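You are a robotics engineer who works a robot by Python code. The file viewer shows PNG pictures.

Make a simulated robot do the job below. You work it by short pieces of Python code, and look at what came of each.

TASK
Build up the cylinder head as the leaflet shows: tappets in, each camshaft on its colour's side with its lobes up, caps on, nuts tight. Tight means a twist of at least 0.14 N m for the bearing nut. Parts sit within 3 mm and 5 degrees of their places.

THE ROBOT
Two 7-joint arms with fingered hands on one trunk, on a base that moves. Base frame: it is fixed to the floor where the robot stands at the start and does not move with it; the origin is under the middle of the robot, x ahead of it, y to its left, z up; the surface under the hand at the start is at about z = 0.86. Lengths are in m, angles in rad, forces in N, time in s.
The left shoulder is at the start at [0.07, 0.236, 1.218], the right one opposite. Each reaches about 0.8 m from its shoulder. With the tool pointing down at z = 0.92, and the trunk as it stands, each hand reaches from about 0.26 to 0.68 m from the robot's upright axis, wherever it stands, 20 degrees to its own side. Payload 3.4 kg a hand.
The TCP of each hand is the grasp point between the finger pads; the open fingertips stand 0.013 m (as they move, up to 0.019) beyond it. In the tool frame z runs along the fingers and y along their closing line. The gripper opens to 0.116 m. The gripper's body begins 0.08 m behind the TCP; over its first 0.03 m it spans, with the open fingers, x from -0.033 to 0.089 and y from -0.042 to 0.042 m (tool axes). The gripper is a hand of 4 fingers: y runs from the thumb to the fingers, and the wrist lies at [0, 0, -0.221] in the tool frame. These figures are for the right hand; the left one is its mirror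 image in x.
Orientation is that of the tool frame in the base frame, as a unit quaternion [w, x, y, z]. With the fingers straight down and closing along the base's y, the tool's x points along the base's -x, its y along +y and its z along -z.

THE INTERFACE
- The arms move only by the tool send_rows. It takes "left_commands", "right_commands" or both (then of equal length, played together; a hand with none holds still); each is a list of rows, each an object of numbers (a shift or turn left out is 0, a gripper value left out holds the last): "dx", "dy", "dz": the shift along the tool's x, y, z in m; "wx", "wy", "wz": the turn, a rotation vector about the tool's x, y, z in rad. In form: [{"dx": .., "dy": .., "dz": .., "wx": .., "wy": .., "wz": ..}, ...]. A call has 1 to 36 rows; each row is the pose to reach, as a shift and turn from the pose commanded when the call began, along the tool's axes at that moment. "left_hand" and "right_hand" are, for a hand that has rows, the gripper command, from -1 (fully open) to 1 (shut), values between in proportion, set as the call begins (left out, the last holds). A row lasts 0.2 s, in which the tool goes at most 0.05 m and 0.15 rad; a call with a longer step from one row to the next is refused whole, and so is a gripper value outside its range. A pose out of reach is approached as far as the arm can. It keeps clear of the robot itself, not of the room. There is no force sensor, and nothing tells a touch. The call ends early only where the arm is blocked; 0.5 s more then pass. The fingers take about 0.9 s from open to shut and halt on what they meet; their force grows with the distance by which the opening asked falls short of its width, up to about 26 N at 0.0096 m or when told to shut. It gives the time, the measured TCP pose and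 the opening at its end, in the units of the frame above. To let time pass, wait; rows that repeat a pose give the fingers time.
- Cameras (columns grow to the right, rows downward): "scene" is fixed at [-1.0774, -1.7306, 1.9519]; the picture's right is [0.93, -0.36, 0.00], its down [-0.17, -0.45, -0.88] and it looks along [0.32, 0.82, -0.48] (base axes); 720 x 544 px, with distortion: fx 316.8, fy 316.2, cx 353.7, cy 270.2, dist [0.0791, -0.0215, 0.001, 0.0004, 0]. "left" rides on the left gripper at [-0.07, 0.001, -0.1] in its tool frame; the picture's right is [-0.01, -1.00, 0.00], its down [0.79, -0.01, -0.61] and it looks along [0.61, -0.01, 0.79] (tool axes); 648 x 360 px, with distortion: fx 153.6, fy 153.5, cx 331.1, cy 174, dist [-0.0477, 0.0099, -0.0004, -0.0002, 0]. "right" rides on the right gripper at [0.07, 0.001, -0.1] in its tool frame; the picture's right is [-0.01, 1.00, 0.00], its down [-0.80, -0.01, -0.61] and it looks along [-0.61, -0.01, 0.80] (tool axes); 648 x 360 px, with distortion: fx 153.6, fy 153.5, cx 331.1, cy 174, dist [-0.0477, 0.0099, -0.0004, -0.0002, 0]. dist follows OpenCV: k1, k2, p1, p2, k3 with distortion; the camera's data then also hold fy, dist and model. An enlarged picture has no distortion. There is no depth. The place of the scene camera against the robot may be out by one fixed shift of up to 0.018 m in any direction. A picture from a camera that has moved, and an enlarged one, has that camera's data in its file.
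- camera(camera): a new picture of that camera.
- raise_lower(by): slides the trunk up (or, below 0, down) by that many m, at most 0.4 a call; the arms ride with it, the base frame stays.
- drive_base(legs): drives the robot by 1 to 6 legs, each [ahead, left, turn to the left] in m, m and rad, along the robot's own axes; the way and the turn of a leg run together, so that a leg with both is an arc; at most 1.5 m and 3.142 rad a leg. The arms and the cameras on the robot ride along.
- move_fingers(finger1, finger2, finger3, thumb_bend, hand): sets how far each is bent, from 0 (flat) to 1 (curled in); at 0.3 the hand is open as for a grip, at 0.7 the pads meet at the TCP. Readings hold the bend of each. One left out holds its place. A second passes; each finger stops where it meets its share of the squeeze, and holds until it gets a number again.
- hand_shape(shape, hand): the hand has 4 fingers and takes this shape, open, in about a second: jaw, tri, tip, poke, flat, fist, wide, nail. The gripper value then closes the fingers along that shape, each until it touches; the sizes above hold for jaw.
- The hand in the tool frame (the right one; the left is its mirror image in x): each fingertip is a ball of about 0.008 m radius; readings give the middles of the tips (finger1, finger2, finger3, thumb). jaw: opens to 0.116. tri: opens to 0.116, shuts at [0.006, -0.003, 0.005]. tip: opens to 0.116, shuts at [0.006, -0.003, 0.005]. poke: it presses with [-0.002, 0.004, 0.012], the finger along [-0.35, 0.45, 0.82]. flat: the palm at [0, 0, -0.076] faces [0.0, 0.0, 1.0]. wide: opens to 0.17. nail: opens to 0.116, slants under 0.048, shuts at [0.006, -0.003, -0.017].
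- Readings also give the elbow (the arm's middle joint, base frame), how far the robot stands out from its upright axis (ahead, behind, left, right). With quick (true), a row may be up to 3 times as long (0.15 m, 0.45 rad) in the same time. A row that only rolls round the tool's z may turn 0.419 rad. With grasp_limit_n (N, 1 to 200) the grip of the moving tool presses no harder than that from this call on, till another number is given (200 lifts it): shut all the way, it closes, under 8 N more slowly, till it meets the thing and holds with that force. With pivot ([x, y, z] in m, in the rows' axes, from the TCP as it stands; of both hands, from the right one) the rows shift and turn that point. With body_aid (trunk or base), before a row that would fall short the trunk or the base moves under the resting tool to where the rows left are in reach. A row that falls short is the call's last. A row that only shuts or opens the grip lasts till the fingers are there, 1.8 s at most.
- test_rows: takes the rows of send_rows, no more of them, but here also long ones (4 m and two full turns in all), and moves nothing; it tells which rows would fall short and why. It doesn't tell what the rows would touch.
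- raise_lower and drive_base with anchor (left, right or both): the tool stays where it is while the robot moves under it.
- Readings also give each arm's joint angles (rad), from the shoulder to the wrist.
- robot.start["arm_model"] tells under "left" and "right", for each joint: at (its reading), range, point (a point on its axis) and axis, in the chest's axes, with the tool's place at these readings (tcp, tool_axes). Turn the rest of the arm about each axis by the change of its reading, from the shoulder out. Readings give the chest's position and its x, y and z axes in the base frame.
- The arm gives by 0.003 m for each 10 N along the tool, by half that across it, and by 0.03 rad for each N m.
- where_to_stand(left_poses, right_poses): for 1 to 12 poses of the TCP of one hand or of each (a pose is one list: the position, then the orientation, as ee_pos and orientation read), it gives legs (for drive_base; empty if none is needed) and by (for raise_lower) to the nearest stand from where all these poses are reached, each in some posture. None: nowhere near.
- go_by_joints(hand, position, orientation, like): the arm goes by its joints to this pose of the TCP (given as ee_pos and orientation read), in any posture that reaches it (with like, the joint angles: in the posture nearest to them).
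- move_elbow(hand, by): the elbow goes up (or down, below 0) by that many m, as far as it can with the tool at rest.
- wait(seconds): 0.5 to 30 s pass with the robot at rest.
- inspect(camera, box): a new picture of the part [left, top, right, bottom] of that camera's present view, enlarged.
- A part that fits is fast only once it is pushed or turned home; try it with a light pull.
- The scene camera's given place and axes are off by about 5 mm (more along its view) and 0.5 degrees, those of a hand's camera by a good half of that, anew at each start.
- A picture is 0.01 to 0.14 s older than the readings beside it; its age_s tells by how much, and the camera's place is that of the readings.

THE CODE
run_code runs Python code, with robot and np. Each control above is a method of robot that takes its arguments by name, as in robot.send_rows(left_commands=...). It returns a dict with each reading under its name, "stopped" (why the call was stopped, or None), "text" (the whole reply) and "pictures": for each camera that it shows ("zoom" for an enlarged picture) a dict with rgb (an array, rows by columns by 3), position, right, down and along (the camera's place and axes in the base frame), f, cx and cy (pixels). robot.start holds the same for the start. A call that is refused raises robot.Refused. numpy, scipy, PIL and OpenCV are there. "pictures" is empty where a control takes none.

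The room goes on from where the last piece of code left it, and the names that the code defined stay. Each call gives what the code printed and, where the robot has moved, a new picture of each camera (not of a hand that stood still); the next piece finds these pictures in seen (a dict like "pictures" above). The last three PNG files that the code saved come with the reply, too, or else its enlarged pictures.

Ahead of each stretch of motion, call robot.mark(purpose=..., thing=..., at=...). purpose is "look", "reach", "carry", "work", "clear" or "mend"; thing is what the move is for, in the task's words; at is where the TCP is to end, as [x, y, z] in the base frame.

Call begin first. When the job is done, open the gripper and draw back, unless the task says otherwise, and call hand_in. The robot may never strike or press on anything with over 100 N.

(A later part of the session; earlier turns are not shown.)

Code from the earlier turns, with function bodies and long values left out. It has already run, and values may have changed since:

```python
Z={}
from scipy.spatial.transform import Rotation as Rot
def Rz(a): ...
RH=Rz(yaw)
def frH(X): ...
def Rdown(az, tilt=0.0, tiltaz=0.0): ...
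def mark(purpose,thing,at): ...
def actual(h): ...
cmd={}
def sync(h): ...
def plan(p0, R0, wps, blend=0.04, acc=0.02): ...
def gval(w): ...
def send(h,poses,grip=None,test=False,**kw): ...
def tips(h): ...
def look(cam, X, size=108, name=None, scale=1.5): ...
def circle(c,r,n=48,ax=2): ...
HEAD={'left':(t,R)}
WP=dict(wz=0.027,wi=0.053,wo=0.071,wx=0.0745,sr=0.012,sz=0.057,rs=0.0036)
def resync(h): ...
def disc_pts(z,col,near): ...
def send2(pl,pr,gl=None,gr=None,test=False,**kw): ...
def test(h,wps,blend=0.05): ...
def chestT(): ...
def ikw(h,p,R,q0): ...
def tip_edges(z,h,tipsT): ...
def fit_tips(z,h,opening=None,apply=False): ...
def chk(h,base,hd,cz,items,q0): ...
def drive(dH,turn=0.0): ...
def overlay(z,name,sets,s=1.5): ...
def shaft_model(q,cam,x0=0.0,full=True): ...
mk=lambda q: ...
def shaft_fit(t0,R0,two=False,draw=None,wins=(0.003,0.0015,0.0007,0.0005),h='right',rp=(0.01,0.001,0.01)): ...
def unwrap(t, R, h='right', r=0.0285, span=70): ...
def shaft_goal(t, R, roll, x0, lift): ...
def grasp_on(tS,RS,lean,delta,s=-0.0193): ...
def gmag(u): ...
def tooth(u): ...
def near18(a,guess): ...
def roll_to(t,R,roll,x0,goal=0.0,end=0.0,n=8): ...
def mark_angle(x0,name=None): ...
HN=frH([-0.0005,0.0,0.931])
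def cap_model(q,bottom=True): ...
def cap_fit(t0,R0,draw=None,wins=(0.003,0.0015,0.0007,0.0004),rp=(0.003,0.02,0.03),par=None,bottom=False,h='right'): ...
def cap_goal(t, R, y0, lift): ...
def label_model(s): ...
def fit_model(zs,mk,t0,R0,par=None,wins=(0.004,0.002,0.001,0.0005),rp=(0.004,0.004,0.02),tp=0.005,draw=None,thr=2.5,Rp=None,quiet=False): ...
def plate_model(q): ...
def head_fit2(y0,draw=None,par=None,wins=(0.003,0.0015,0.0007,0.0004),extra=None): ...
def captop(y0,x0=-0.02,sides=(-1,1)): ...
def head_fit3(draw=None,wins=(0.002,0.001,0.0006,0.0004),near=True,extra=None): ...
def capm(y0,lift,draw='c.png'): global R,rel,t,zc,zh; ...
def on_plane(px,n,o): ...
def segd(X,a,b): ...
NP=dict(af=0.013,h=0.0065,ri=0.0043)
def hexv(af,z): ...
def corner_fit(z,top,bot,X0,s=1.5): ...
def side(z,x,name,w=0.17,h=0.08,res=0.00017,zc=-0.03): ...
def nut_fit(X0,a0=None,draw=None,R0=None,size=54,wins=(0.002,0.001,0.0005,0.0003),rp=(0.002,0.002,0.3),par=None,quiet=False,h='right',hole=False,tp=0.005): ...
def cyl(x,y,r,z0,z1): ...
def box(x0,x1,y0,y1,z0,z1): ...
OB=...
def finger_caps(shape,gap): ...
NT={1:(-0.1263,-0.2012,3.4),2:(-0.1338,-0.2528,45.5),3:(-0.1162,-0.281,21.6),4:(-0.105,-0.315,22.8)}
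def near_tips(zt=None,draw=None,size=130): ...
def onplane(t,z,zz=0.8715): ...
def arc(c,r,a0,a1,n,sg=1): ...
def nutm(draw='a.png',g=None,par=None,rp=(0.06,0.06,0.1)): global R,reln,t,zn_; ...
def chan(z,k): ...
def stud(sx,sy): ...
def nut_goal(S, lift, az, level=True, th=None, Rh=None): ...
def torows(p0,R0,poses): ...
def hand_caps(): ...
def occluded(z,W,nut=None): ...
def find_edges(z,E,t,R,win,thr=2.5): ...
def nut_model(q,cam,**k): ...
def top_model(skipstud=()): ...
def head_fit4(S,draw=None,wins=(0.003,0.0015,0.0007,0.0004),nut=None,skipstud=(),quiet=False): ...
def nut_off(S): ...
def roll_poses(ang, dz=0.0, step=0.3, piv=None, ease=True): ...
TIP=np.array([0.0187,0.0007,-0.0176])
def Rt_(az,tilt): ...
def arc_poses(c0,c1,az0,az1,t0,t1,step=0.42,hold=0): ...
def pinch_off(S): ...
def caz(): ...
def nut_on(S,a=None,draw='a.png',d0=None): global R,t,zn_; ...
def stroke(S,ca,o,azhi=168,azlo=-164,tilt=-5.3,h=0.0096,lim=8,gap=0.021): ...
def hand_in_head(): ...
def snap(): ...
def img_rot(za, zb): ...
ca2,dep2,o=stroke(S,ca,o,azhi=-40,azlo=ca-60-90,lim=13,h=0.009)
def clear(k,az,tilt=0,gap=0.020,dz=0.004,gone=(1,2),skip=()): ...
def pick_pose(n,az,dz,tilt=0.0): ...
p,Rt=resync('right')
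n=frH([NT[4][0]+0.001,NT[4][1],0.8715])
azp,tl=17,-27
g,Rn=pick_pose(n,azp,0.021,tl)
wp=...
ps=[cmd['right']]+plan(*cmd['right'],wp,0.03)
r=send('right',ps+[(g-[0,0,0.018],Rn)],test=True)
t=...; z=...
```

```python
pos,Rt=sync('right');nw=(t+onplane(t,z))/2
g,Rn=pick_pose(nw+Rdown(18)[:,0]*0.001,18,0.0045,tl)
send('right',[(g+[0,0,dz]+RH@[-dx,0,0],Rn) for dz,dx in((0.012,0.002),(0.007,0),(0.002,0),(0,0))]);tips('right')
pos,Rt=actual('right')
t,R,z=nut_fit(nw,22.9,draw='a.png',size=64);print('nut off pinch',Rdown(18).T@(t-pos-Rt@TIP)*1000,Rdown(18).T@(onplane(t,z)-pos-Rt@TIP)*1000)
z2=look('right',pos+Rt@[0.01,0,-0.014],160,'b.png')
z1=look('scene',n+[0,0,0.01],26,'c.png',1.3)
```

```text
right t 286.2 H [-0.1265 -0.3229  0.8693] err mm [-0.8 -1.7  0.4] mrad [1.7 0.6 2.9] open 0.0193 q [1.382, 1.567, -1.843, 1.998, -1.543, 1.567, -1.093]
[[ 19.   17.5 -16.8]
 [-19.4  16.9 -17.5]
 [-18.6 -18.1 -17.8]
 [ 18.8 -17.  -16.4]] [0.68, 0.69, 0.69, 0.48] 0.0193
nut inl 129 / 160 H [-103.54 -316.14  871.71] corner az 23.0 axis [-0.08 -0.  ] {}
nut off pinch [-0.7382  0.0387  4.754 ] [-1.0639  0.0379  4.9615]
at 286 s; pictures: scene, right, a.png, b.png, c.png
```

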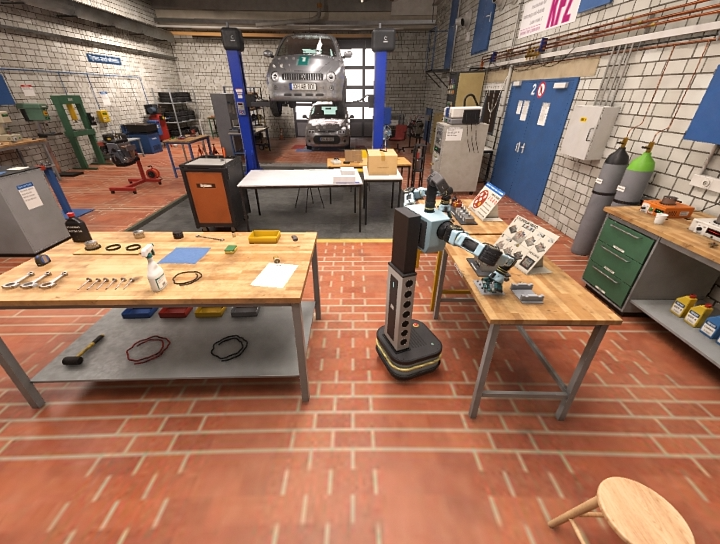

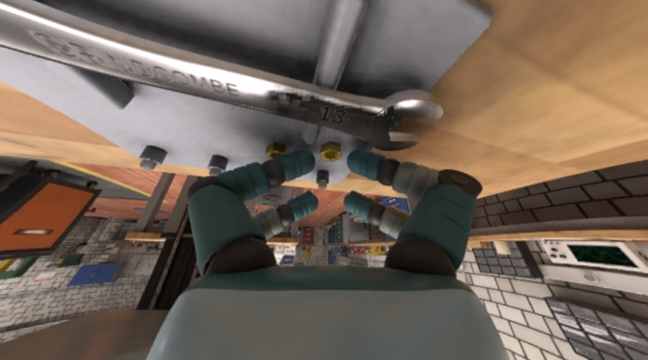

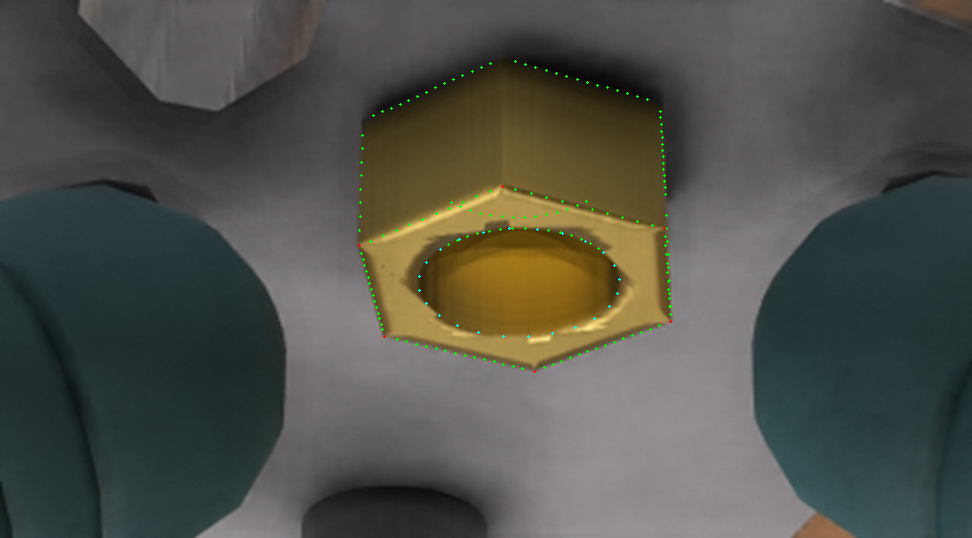

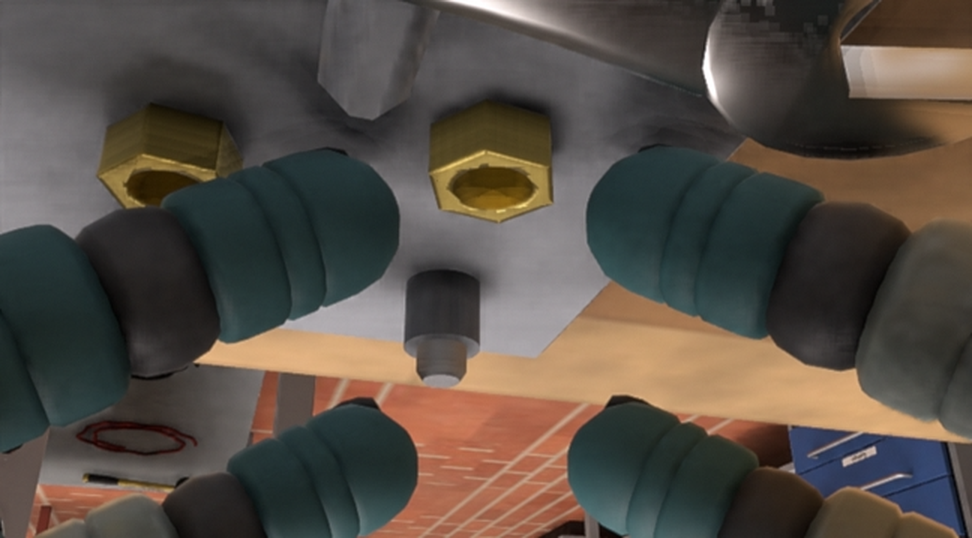

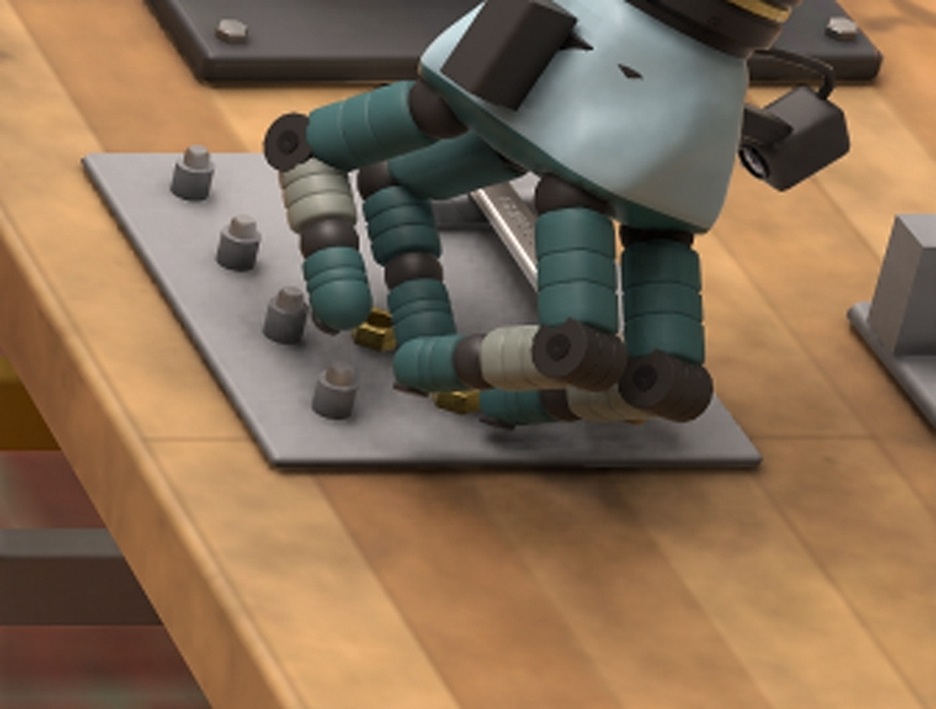

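```python
def nutm(draw='a.png',rp=(0.1,0.1,0.15),wins=(0.001,0.0006,0.0004,0.0003),tp=0.001):
    global t,R,zn_,reln
    pos,Rt=actual('right')
    t,R,zn_=nut_fit(pos+Rt@reln[0],R0=Rt@reln[1],draw=draw,size=64,rp=rp,tp=tp,wins=wins)
    reln=(Rt.T@(t-pos),Rt.T@R);print('nut in tool',np.round(reln[0]*1000,2))
_nm2=nut_model
def nut_model(q,cam,thru=True):
    E=_nm2(q,cam,thru=False);ac=np.degrees(np.arctan2(cam[1],cam[0]));v=np.hypot(cam[0],cam[1])/cam[2]*q['h']/(2*q['ri'])
    if thru and v<0.9:
        w=np.degrees(np.arccos(v))*0.8
        E+=[(*arc([0,0,0],q['ri'],ac-w,ac+w,16,-1),'mag'),(*arc([0,0,-q['h']],q['ri'],ac+180-w,ac+180+w,14,-1),'mag')]
    return E
p,Rt=cmd['right'];pos,Ra=actual('right')
reln=(Ra.T@(t-[0,0,0.002]-pos),Ra.T@RH@Rz(np.radians(19)))
send('right',[(p,Rt)],grip=1.0,grasp_limit_n=5);tips('right')
mark('carry','bearing nut',HN+RH@[0.045,0.062,0.05])
send('right',[(p+[0,0,dz/1000],Rt) for dz in(1.2,2.0,2.6,3.2,3.8,4.5,5.5,7,9)]);tips('right')
nutm('a.png',wins=(0.002,0.001,0.0005,0.0003),tp=0.002);nutm('a.png')
pos,Rt=actual('right');z2=look('right',pos+Rt@[0.01,0,-0.014],130,'b.png')
z1=look('scene',n+[0,0,0.01],26,'c.png',1.3)
```

```text
right t 287.5 H [-0.1263 -0.3225  0.8694] err mm [-0.6 -1.3  0.6] mrad [ 2.1 -0.6  3.1] open 0.0021 q [1.382, 1.569, -1.843, 2.0, -1.545, 1.567, -1.091]
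[[ 19.6  10.2 -18.5]
 [-19.1   5.6 -16.9]
 [-18.3  -6.8 -17.8]
 [ 19.2 -10.2 -17.6]] [0.74, 0.76, 0.76, 0.5] 0.0021
right t 289.7 H [-0.1248 -0.3217  0.8771] err mm [ 0.9 -0.5 -0.8] mrad [-0.6 -0.4  1.9] open 0.0015 q [1.391, 1.581, -1.827, 2.012, -1.536, 1.592, -1.091]
[[ 18.4   9.4 -16.7]
 [-18.4   6.1 -17.5]
 [-18.9  -7.  -18.2]
 [ 19.5  -9.7 -16.5]] [0.74, 0.76, 0.76, 0.5] 0.0015
nut inl 58 / 120 H [-101.89 -314.82  878.25] corner az 18.5 axis [-0.51  1.2 ] {}
nut in tool [ 20.74   0.57 -11.91]
nut inl 57 / 120 H [-101.87 -314.83  878.27] corner az 18.6 axis [-0.47  1.2 ] {}
nut in tool [ 20.75   0.58 -11.93]
at 290 s; pictures: scene, right, a.png, b.png, c.png
```

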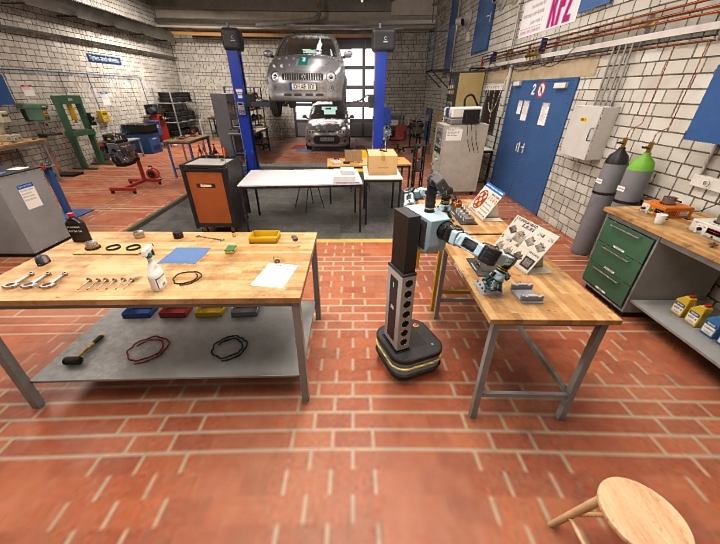

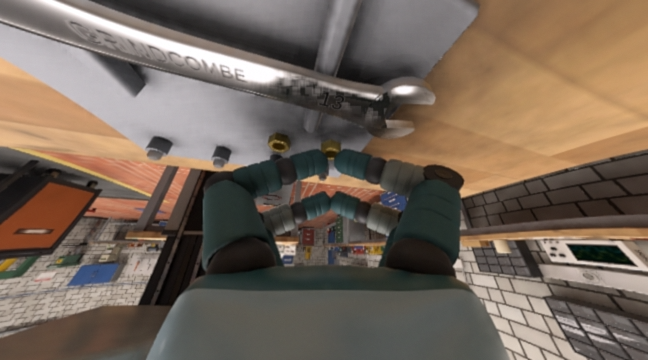

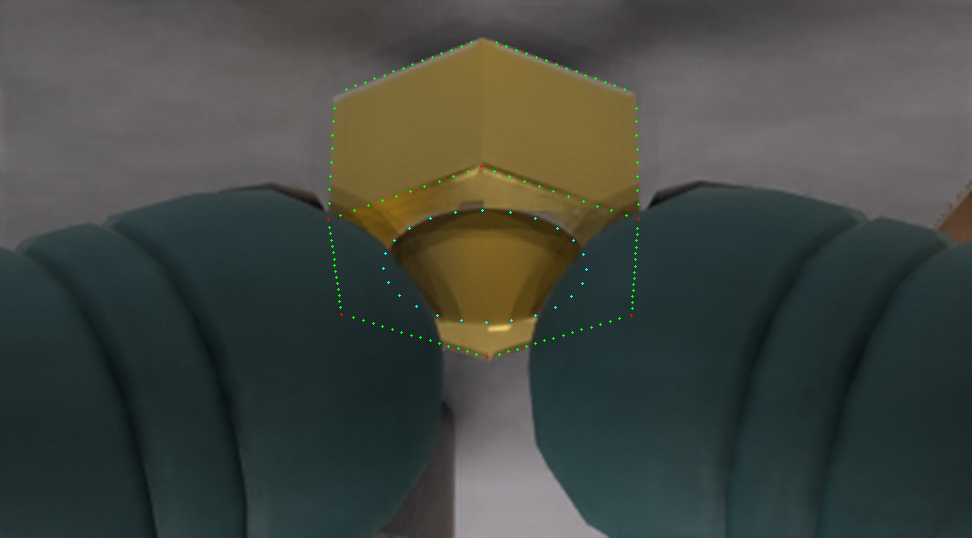

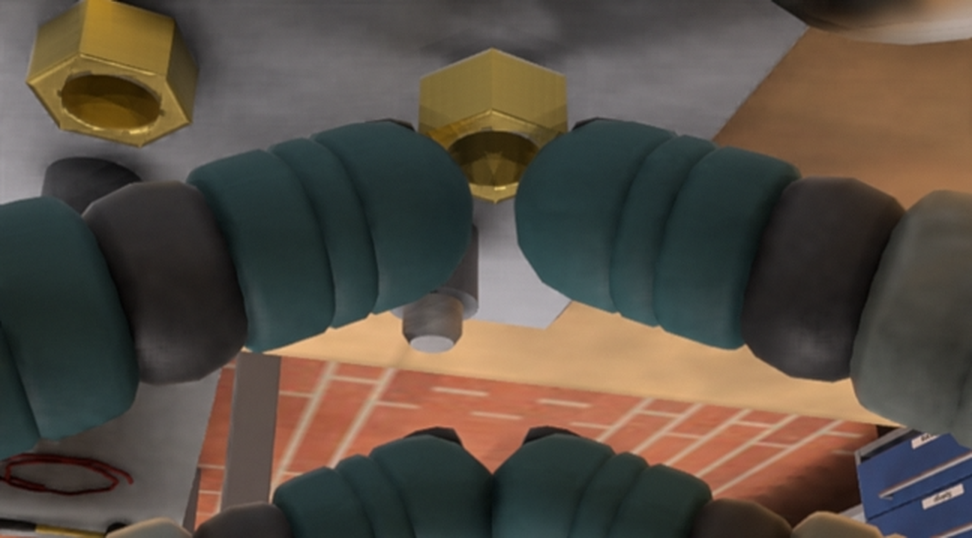

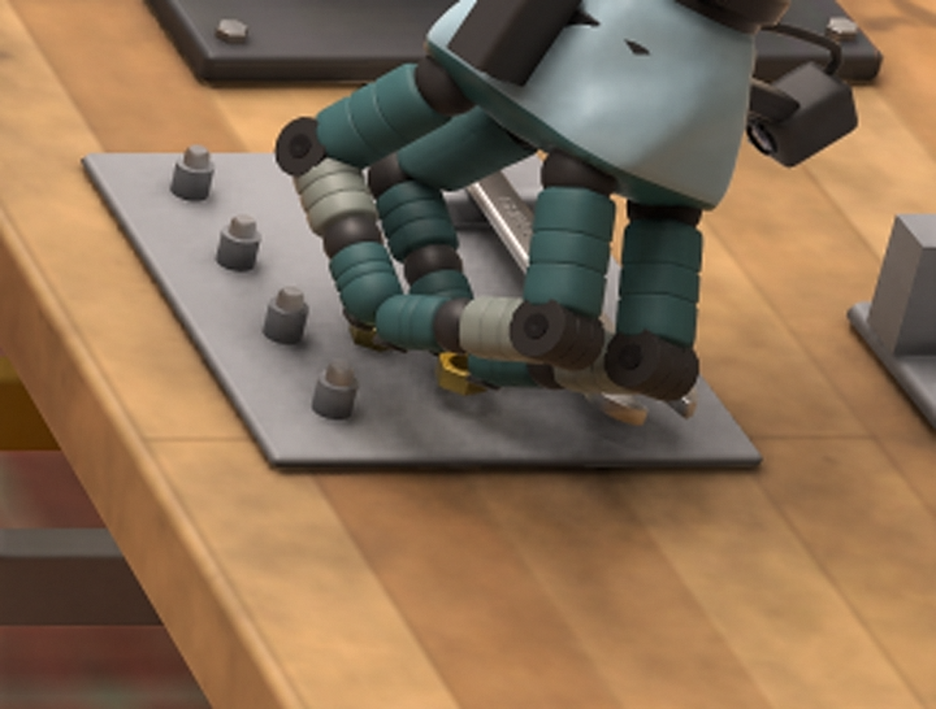

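```python
def nut_goal(S,lift,Rg):
    th,Rh=HEAD['right'];Rg=Rh@RH.T@Rg
    return th+Rh@(S+[0,0,lift])-Rg@(reln[0]-reln[1][:,2]*NP['h']),Rg
HEAD['right']=(HN.copy(),RH.copy());p,Rt=sync('right');Rn=Rt_(18,-27)
S=stud(1,-1);pg,Rg=nut_goal(S,0.012,Rn)
wp=[(p+[0,0,0.03],None,0.012),(p+RH@[0.04,0.05,0.11],None,0.035),(pg+RH@[-0.03,-0.06,0.015],Rg,0.04),(pg,Rg,0.02)]
ps=plan(*cmd['right'],wp,0.03,acc=0.008)
r=send('right',ps+[(pg-[0,0,0.02],Rg)],test=True)
if 'every row' in r['text']:
    mark('carry','bearing nut',pg-[0,0,0.0175])
    send('right',ps);tips('right');nutm('a.png')
    zs=head_fit4(S,'b.png',nut=reln[0],wins=(0.005,0.003,0.0015,0.0007,0.0004));zs=head_fit4(S,'b.png',nut=reln[0],wins=(0.001,0.0005,0.0004));nut_off(S)
    th,Rh=HEAD['right'];overlay(zs[1],'c.png',[(np.vstack([e[0] for e in top_model()])@Rh.T+th,(0,255,0))])
```

```text
18 every row is in reach
right fingertips at the last pose, as now bent (base frame): [[0.543, -0.332, 0.992], [0.51, -0.326, 1.01], [0.511, -0.313, 1.011], [0.544, -0.312, 0.992]]
right t 293.8 H [ 0.0399 -0.0682  1.0054] err mm [-0.6  0.5  0.8] mrad [-0.9  0.8  1.5] open 0.0013 q [1.635, 0.543, -1.716, 1.049, -1.213, 1.899, -0.984]
[[ 19.4   8.8 -16.4]
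 [-18.4   6.1 -17.5]
 [-18.9  -7.  -18.2]
 [ 18.9  -9.  -17.1]] [0.74, 0.76, 0.76, 0.51] 0.0013
nut inl 50 / 120 H [  63.17  -61.16 1006.1 ] corner az 18.4 axis [3.23 2.34] {}
nut in tool [ 21.27   0.56 -11.67]
fit n 418 inl 294 med 0.126 H [  0.23   1.25 929.82] rot [-0.15  0.16 -0.04] {}
fit n 426 inl 317 med 0.112 H [  0.22   1.24 929.83] rot [-0.15  0.16 -0.02] {}
nut underside off stud tip mm (H) [-1.6  -0.82 13.5 ] (tool) [ -7.68   0.27 -11.25] tilt deg [3.1 2.2]
at 294 s; pictures: scene, right, a.png, b.png, c.png
```

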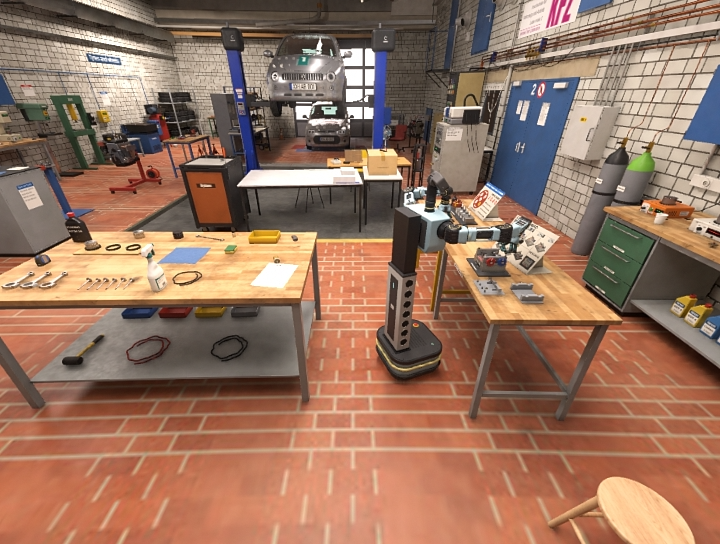

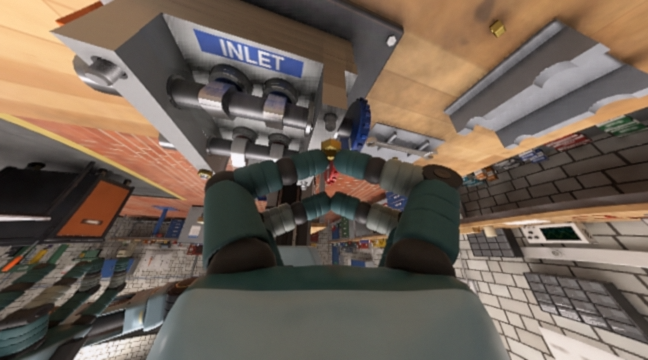

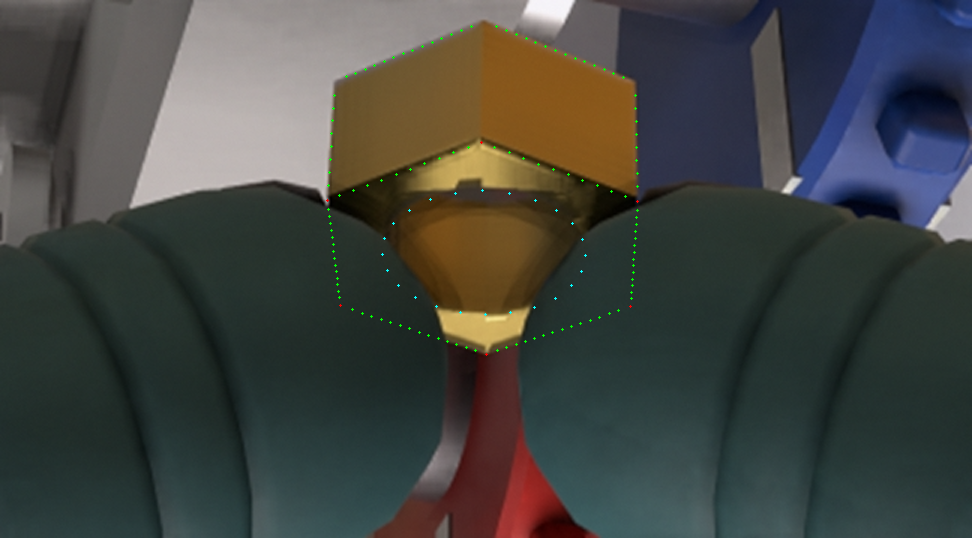

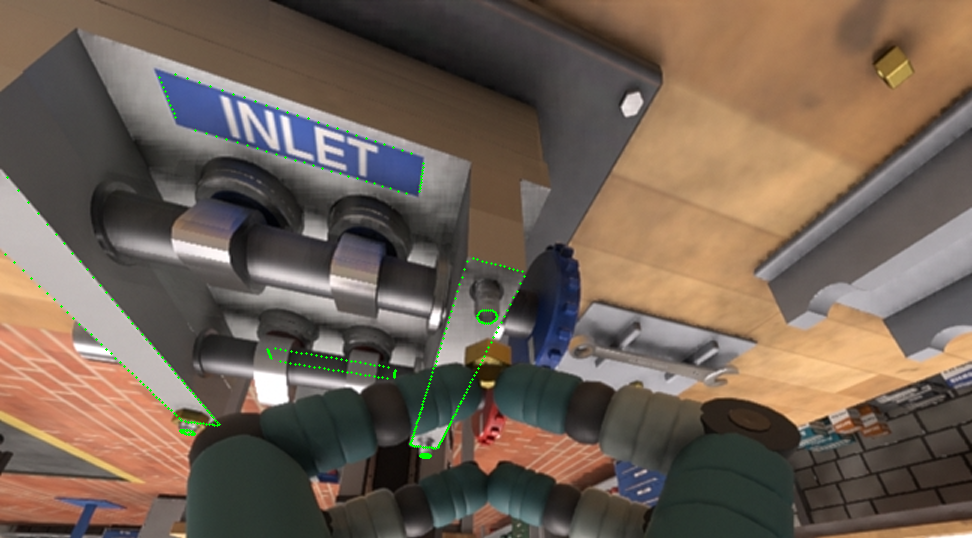

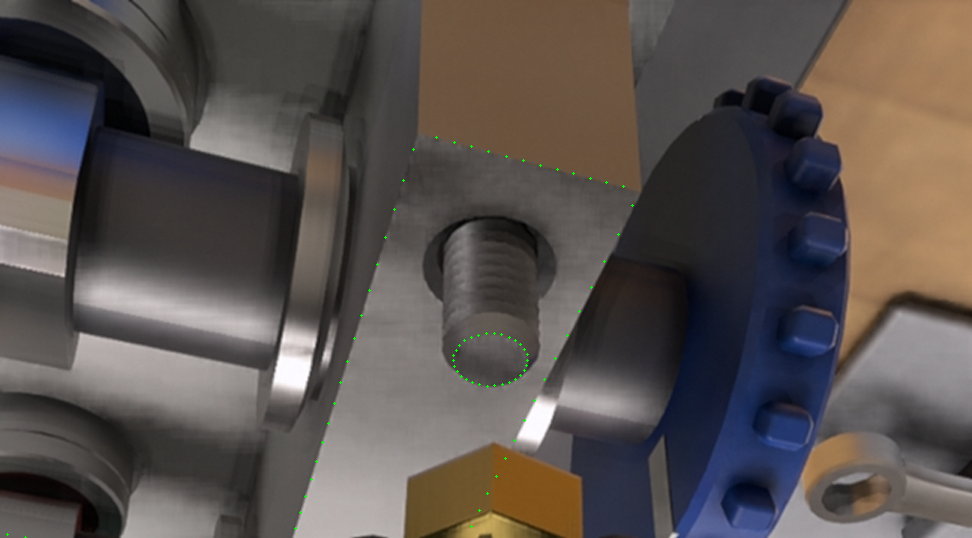

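```python
Z['fallen1']=look('right',frH([0.127,-0.222,0.868]),54,'c.png');Z['fallen1_head']=HEAD['right']
def level(Rg,k=1.0):
    a=Rg@reln[1][:,2];return Rot.from_rotvec(k*np.cross(a,[0,0,1])).as_matrix()@Rg
sync('right');Rn=level(Rn);pg,Rg=nut_goal(S,0.002,Rn);p0,R0=cmd['right']
send('right',[(pg+[0,0,dz],Rg) for dz in(0.008,0.003,0)]);tips('right')
nutm('a.png');zs=head_fit4(S,None,nut=reln[0]);b=nut_off(S)
th,Rh=HEAD['right'];overlay(zn_,'a.png',[(circle(S,WP['rs'],40)[0]@Rh.T+th,(0,255,0)),(circle([0,0,-NP['h']],NP['ri'],40)[0]@R.T+t,(255,0,0))])
z1=look('scene',th+Rh@S,26,'b.png',1.3)
```

```text
right t 295.0 H [ 0.0404 -0.0678  0.9926] err mm [-0.8 -0.3  0.3] mrad [-0.8 -0.9 -2.5] open 0.0009 q [1.625, 0.599, -1.71, 1.143, -1.239, 1.815, -0.958]
[[ 18.6   9.3 -18.4]
 [-18.4   6.1 -17.5]
 [-18.9  -7.  -18.2]
 [ 18.9  -9.  -17.1]] [0.74, 0.76, 0.76, 0.51] 0.0009
nut inl 87 / 150 H [ 63.54 -61.1  994.51] corner az 18.5 axis [3.47 1.66] {}
nut in tool [ 21.3    0.7  -11.28]
fit n 301 inl 201 med 0.111 H [ -0.2    1.55 930.14] rot [-0.04  0.05  0.02] {}
nut underside off stud tip mm (H) [-0.72 -0.89  1.6 ] (tool) [-1.52  0.6  -1.1 ] tilt deg [3.4 1.6]
at 295 s; pictures: scene, right, c.png, a.png, b.png
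```

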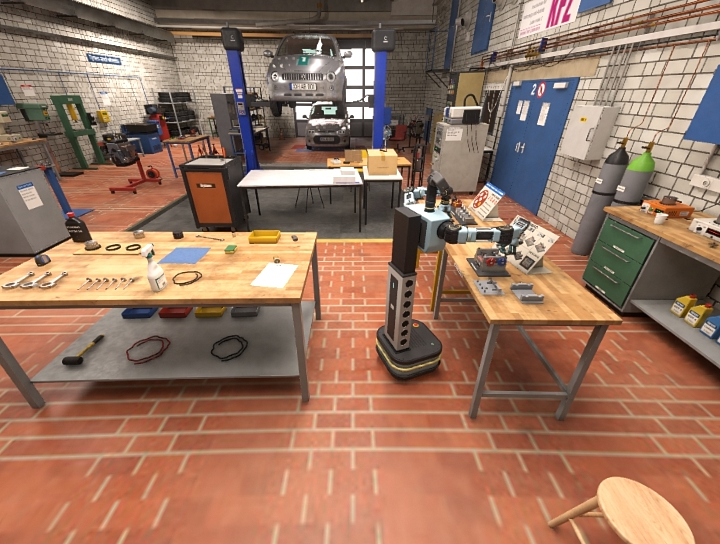

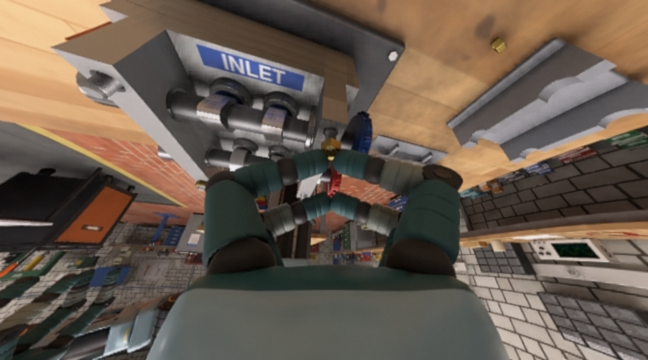

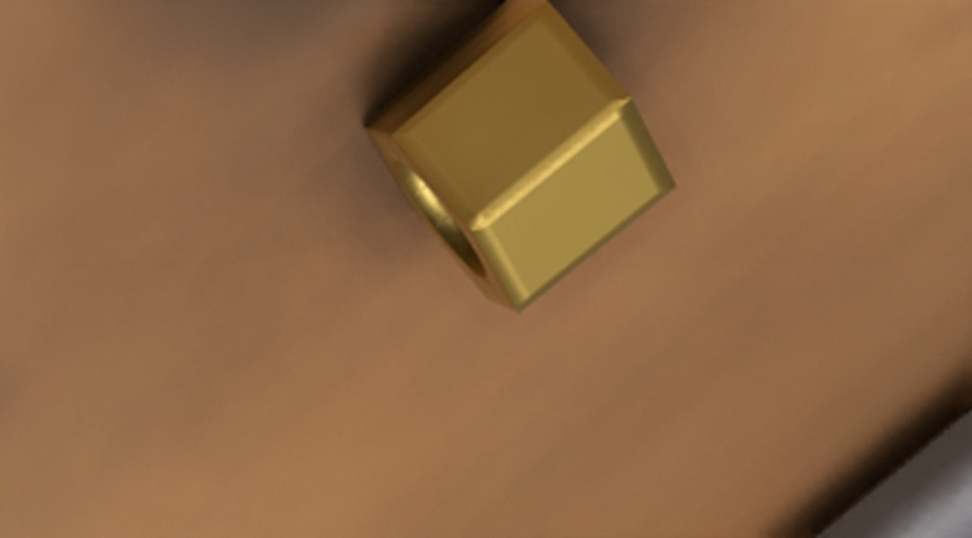

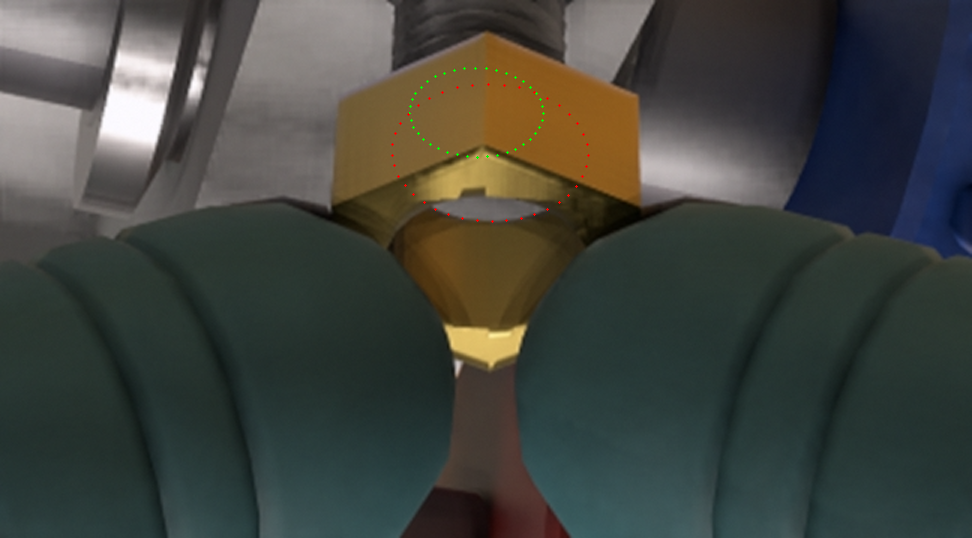

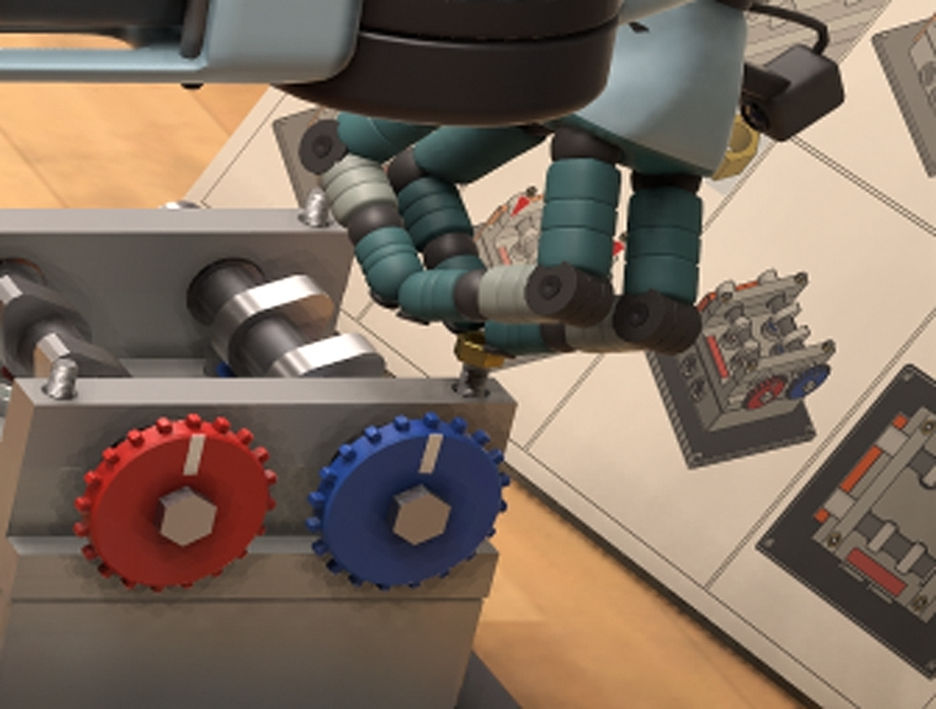

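```python
pos,Rt=sync('right');th,Rh=HEAD['right']
d=Rh@[0.0011,0.0011,0]
send('right',[(pos+d-[0,0,dz],Rt) for dz in(0.0004,0.002,0.0045,0.007,0.0087)]);tips('right')
nutm('a.png',wins=(0.0015,0.0008,0.0004,0.0003));zs=head_fit4(S,None,nut=reln[0]);b=nut_off(S)
th,Rh=HEAD['right'];z1=look('scene',th+Rh@S,26,'b.png',1.3)
```

```text
right t 296.2 H [ 0.0408 -0.068   0.9861] err mm [-0.8 -1.3  2.1] mrad [-0.9  0.8  0.2] open 0.001 q [1.611, 0.59, -1.714, 1.127, -1.246, 1.805, -0.969]
[[ 18.6   9.3 -18.4]
 [-18.4   6.1 -17.5]
 [-18.9  -7.  -18.2]
 [ 18.9  -9.  -17.1]] [0.74, 0.76, 0.76, 0.51] 0.001
nut inl 57 / 120 H [ 63.25 -61.55 988.18] corner az 17.0 axis [-0.3  -0.47] {}
nut in tool [ 20.58   0.7  -11.27]
fit n 310 inl 222 med 0.106 H [ -1.03   0.37 930.26] rot [-0.11  0.11 -0.06] {}
nut underside off stud tip mm (H) [ 0.28  0.11 -4.88] (tool) [2.21 0.08 4.36] tilt deg [-0.4 -0.6]
at 296 s; pictures: scene, right, a.png, b.png
```

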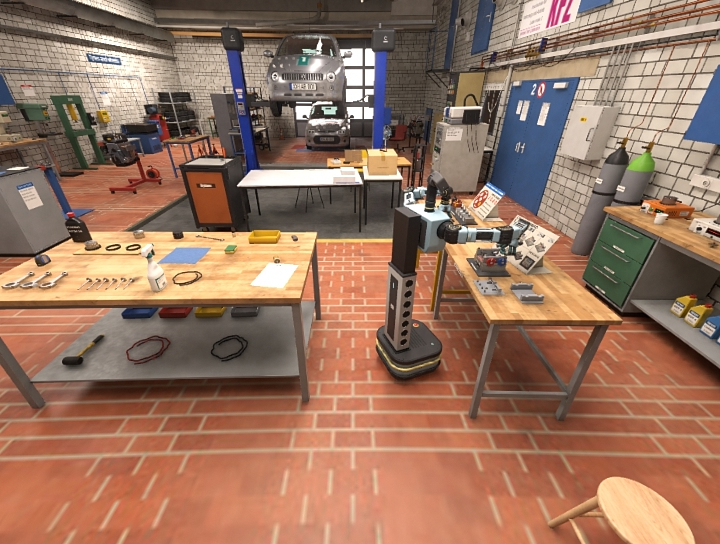

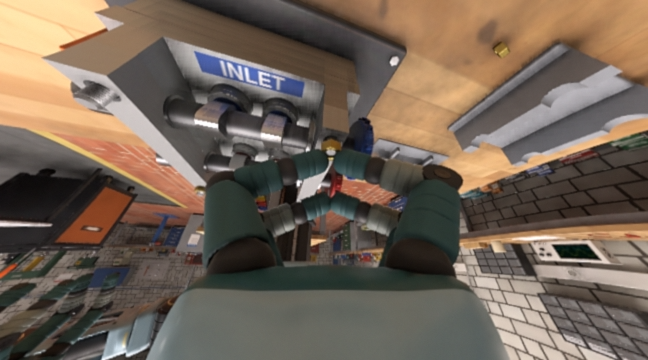

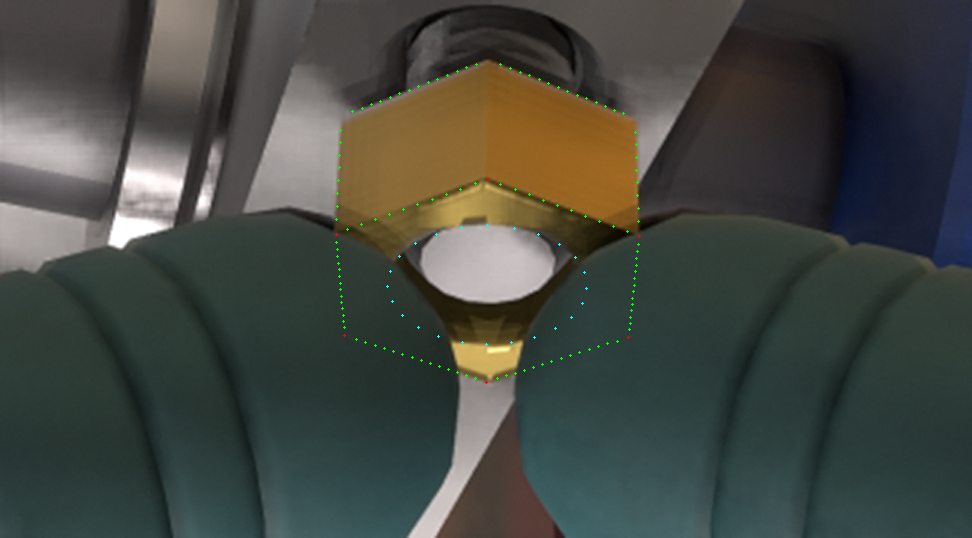

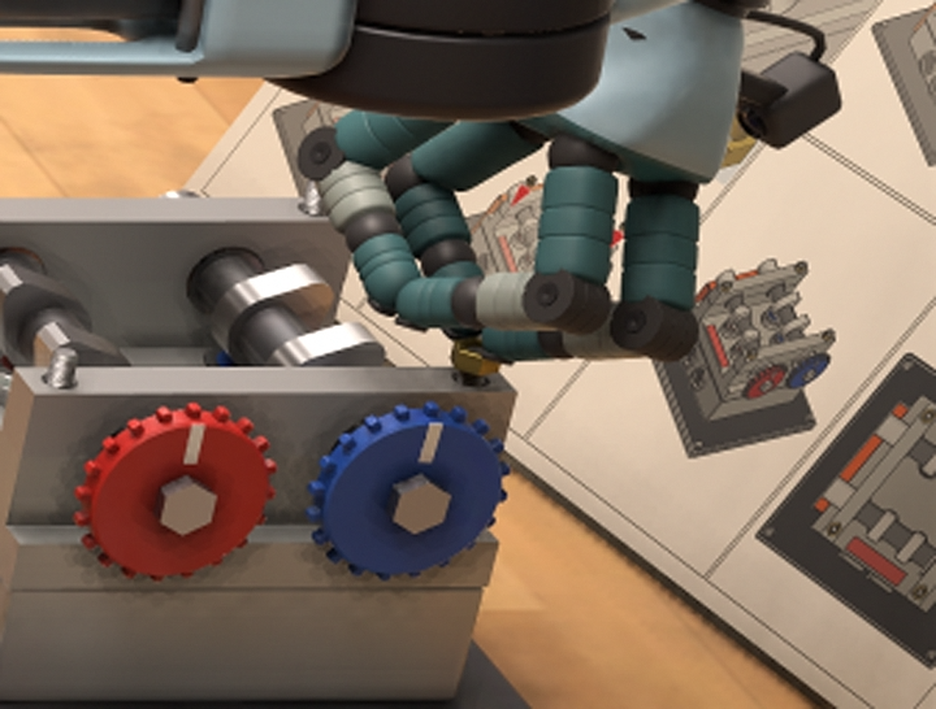

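```python
def stroke(S,ca,o,azhi=168,azlo=-164,tilt=-5.3,h=0.0096,lim=8,gap=0.021,gain=(0.6,0.6,0.8),a0=None,span=None):
    p0,R0=cmd['right'];c0=p0+R0@TIP;c1=c0-RH@((o-[0,0,h])*np.array(gain));a1=ca+60*np.floor((azhi-ca)/60)
    a0=caz() if a0 is None else caz()+360*np.round((a0-caz())/360)
    if span: azlo=a1-span
    t0=np.degrees(np.arcsin(R0[2,0]))
    A=arc_poses(c0,c1,a0,a1,t0,tilt,step=0.44,hold=1);B=arc_poses(c1,c1,a1,azlo,tilt,tilt,step=0.42,hold=3)
    r=robot.test_rows(right_commands=torows(*cmd['right'],A+B[3:]))
    if 'every row' not in r['text']: print(r['text'][:400]);raise SystemError('reach')
    mark('work','bearing nut',B[-1][0])
    send('right',A,grip=gval(gap),quick=True)
    send('right',B,grip=1.0,grasp_limit_n=lim,quick=True);tips('right')
    head_fit4(S,None);r=nut_on(S);return (*r,pinch_off(S))
ca,dep=nut_on(S,17,d0=0.005);o=pinch_off(S)
ca,dep,o=stroke(S,ca,o-[0,0,0.001],azhi=138,azlo=-195,tilt=-12,h=0.0100,gain=(1,1,1))
z1=look('scene',th+Rh@S,26,'b.png',1.3)
```

```text
nut on stud: inl 99 corner az 17.5 depth 5.21 dxy [-0.14 -0.02] | nut in tool [ 20.37   0.65 -10.82] hand az 18.4 lag -0.9
pinch off stud axis / above cap mm [ 1.02  0.17 18.23]
right t 298.1 H [ 0.0799 -0.0759  0.9736] err mm [ 0.4 -0.3  1.5] mrad [-2.4 -6.6  2.8] open 0.0217 q [1.696, 0.77, -1.794, 1.604, -1.689, 1.506, -2.765]
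right t 303.3 H [ 0.0832 -0.0653  0.9737] err mm [-1.6  1.4  1.6] mrad [ 1.9 -0.9 -4.4] open 0.0061 q [1.412, 0.819, -1.412, 1.649, -1.883, 1.593, 3.019]
[[ 20.    8.2 -21.5]
 [-18.7   5.9 -18.1]
 [-19.4  -4.8 -18.6]
 [ 18.9 -13.7 -17.1]] [0.75, 0.76, 0.77, 0.48] 0.0061
fit n 209 inl 162 med 0.098 H [ -2.21   1.69 931.58] rot [ 0.08  0.06 -0.22] {}
nut on stud: inl 74 corner az 47.3 depth 5.62 dxy [ 0.03 -0.08] | nut in tool [ 18.4   -1.26 -19.2 ] hand az 164.96 lag 2.3
pinch off stud axis / above cap mm [0.59 1.8  9.3 ]
at 303 s; pictures: scene, right, a.png, b.png
```

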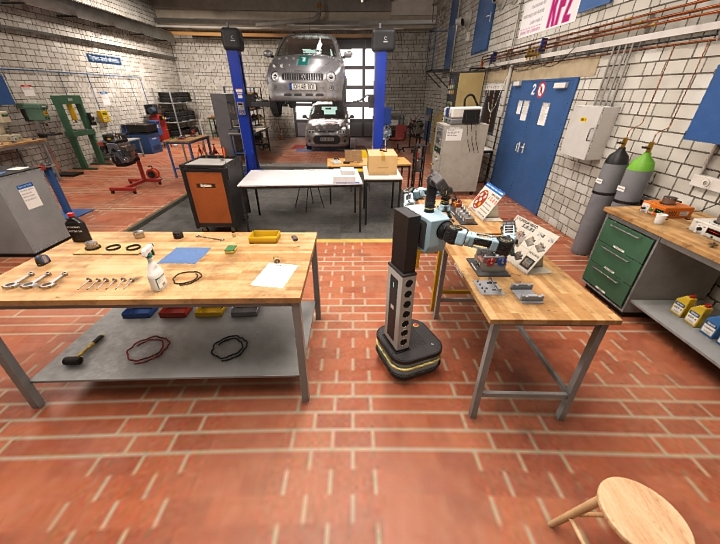

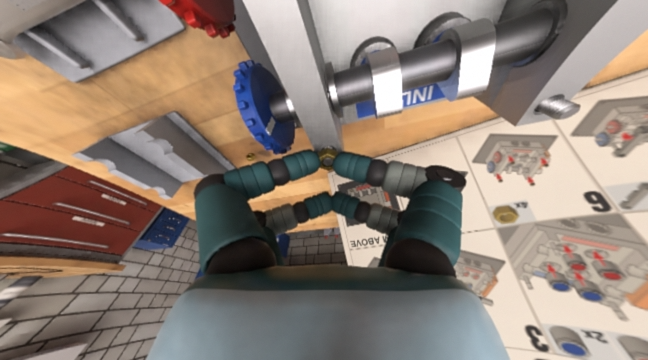

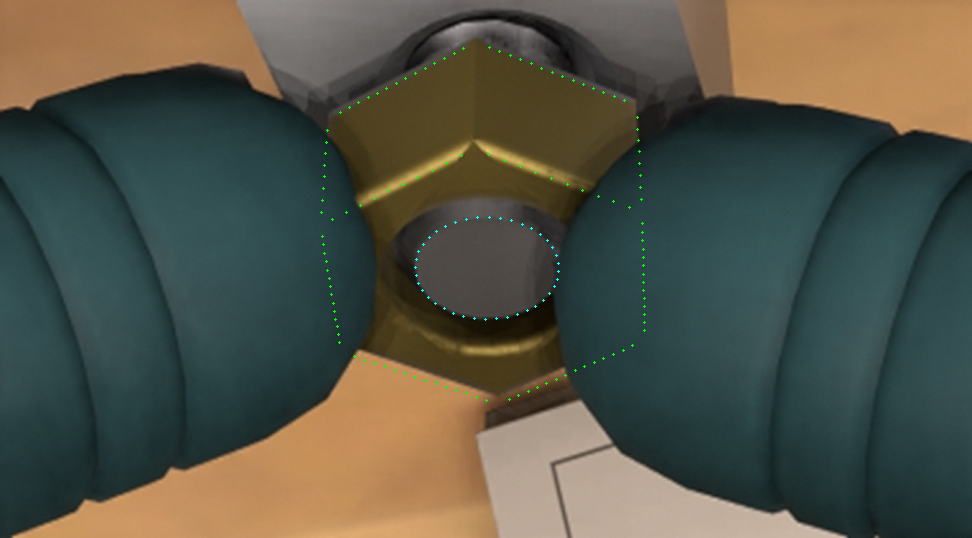

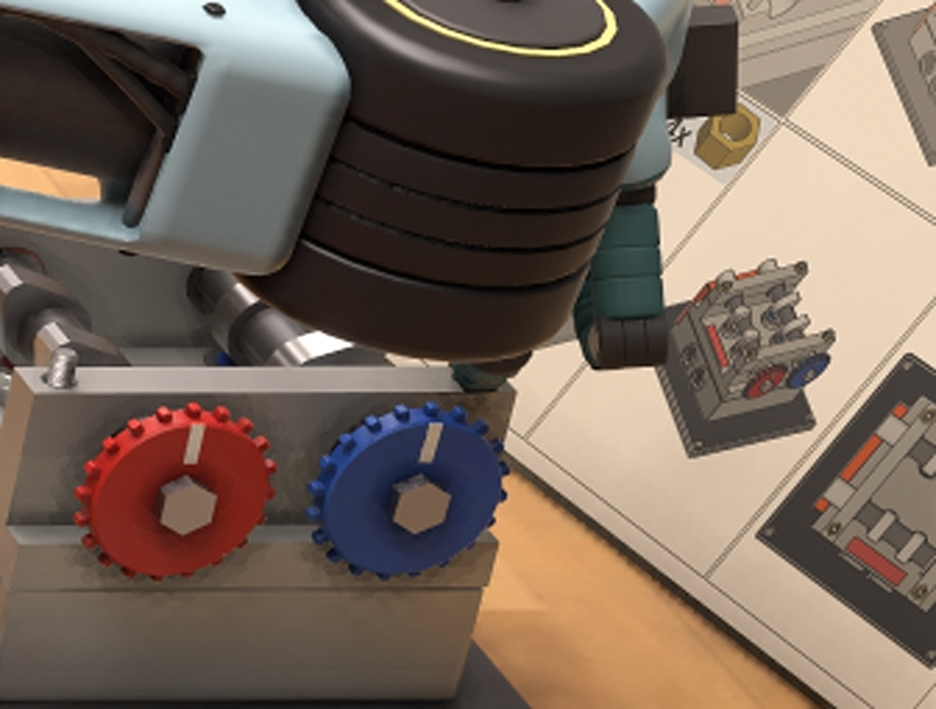

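```python
for i in range(3):
    ca,dep,o=stroke(S,ca,o,azhi=136,azlo=-178,tilt=-12,h=0.0098,a0=-185)
z1=look('scene',th+Rh@S,26,'b.png',1.3)
```

```text
right t 307.3 H [ 0.0679 -0.0828  0.973 ] err mm [-1.4 -0.3  0.5] mrad [1.6 1.  3.9] open 0.0213 q [1.497, 0.75, -1.518, 1.539, -1.763, 1.724, -2.297]
right t 311.6 H [ 0.0852 -0.063   0.9727] err mm [-0.2 -1.7  0.2] mrad [ 0.2  2.5 -0.2] open 0.0046 q [1.374, 0.845, -1.37, 1.669, -1.885, 1.546, 2.707]
[[ 19.3  13.3 -17. ]
 [-18.7   6.5 -19. ]
 [-19.4  -6.3 -18.8]
 [ 19.5 -10.9 -17.7]] [0.72, 0.77, 0.77, 0.48] 0.0046
fit n 299 inl 207 med 0.12 H [ -2.3    0.01 931.41] rot [ 0.15 -0.15 -0.  ] {}
nut on stud: inl 87 corner az 5.5 depth 6.58 dxy [0.06 0.03] | nut in tool [ 19.96   1.68 -19.44] hand az -177.99 lag 3.5
pinch off stud axis / above cap mm [ 1.71 -0.9   8.41]
right t 316.0 H [ 0.0744 -0.0798  0.972 ] err mm [-0.2 -0.7 -1.6] mrad [0.8 1.  2.6] open 0.0208 q [1.51, 0.775, -1.532, 1.587, -1.792, 1.676, -2.59]
right t 320.4 H [ 0.0857 -0.0631  0.9758] err mm [ 1.4 -2.3  2.2] mrad [ 3.4 -2.6 -1.5] open 0.003 q [1.391, 0.85, -1.375, 1.679, -1.874, 1.552, 2.716]
[[ 18.5  11.7 -19.5]
 [-19.2   6.9 -19.2]
 [-18.8  -5.1 -19.7]
 [ 19.1  -8.2 -18.9]] [0.73, 0.76, 0.76, 0.52] 0.003
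fit n 267 inl 166 med 0.136 H [ -0.52   0.51 931.52] rot [ 0.23 -0.19  0.14] {}
nut on stud: inl 73 corner az 3.8 depth 7.56 dxy [-0.1   0.49] | nut in tool [ 19.5    2.78 -15.38] hand az -178.22 lag 2.0
pinch off stud axis / above cap mm [ 0.29 -1.58 11.32]
right t 324.5 H [ 0.0735 -0.0796  0.9722] err mm [-0.3 -1.1 -0.1] mrad [5.1 2.6 4.9] open 0.0211 q [1.489, 0.768, -1.522, 1.578, -1.803, 1.672, -2.564]
right t 328.9 H [ 0.0844 -0.0626  0.974 ] err mm [ 0.2 -2.8  1.6] mrad [ 5.4 -1.3 -3.6] open 0.0054 q [1.353, 0.845, -1.347, 1.676, -1.899, 1.548, 2.716]
[[ 19.3  11.8 -18.1]
 [-18.8   5.9 -19. ]
 [-18.3  -6.6 -18.7]
 [ 19.8 -10.  -18.5]] [0.73, 0.76, 0.76, 0.48] 0.0054
fit n 277 inl 172 med 0.14 H [ -2.04  -0.44 931.99] rot [ 0.12 -0.16  0.07] {}
nut on stud: inl 86 corner az 8.9 depth 8.59 dxy [0.02 0.47] | nut in tool [ 19.38   1.34 -16.71] hand az -178.31 lag 7.2
pinch off stud axis / above cap mm [ 0.52 -0.16  8.96]
at 329 s; pictures: scene, right, a.png, b.png
```

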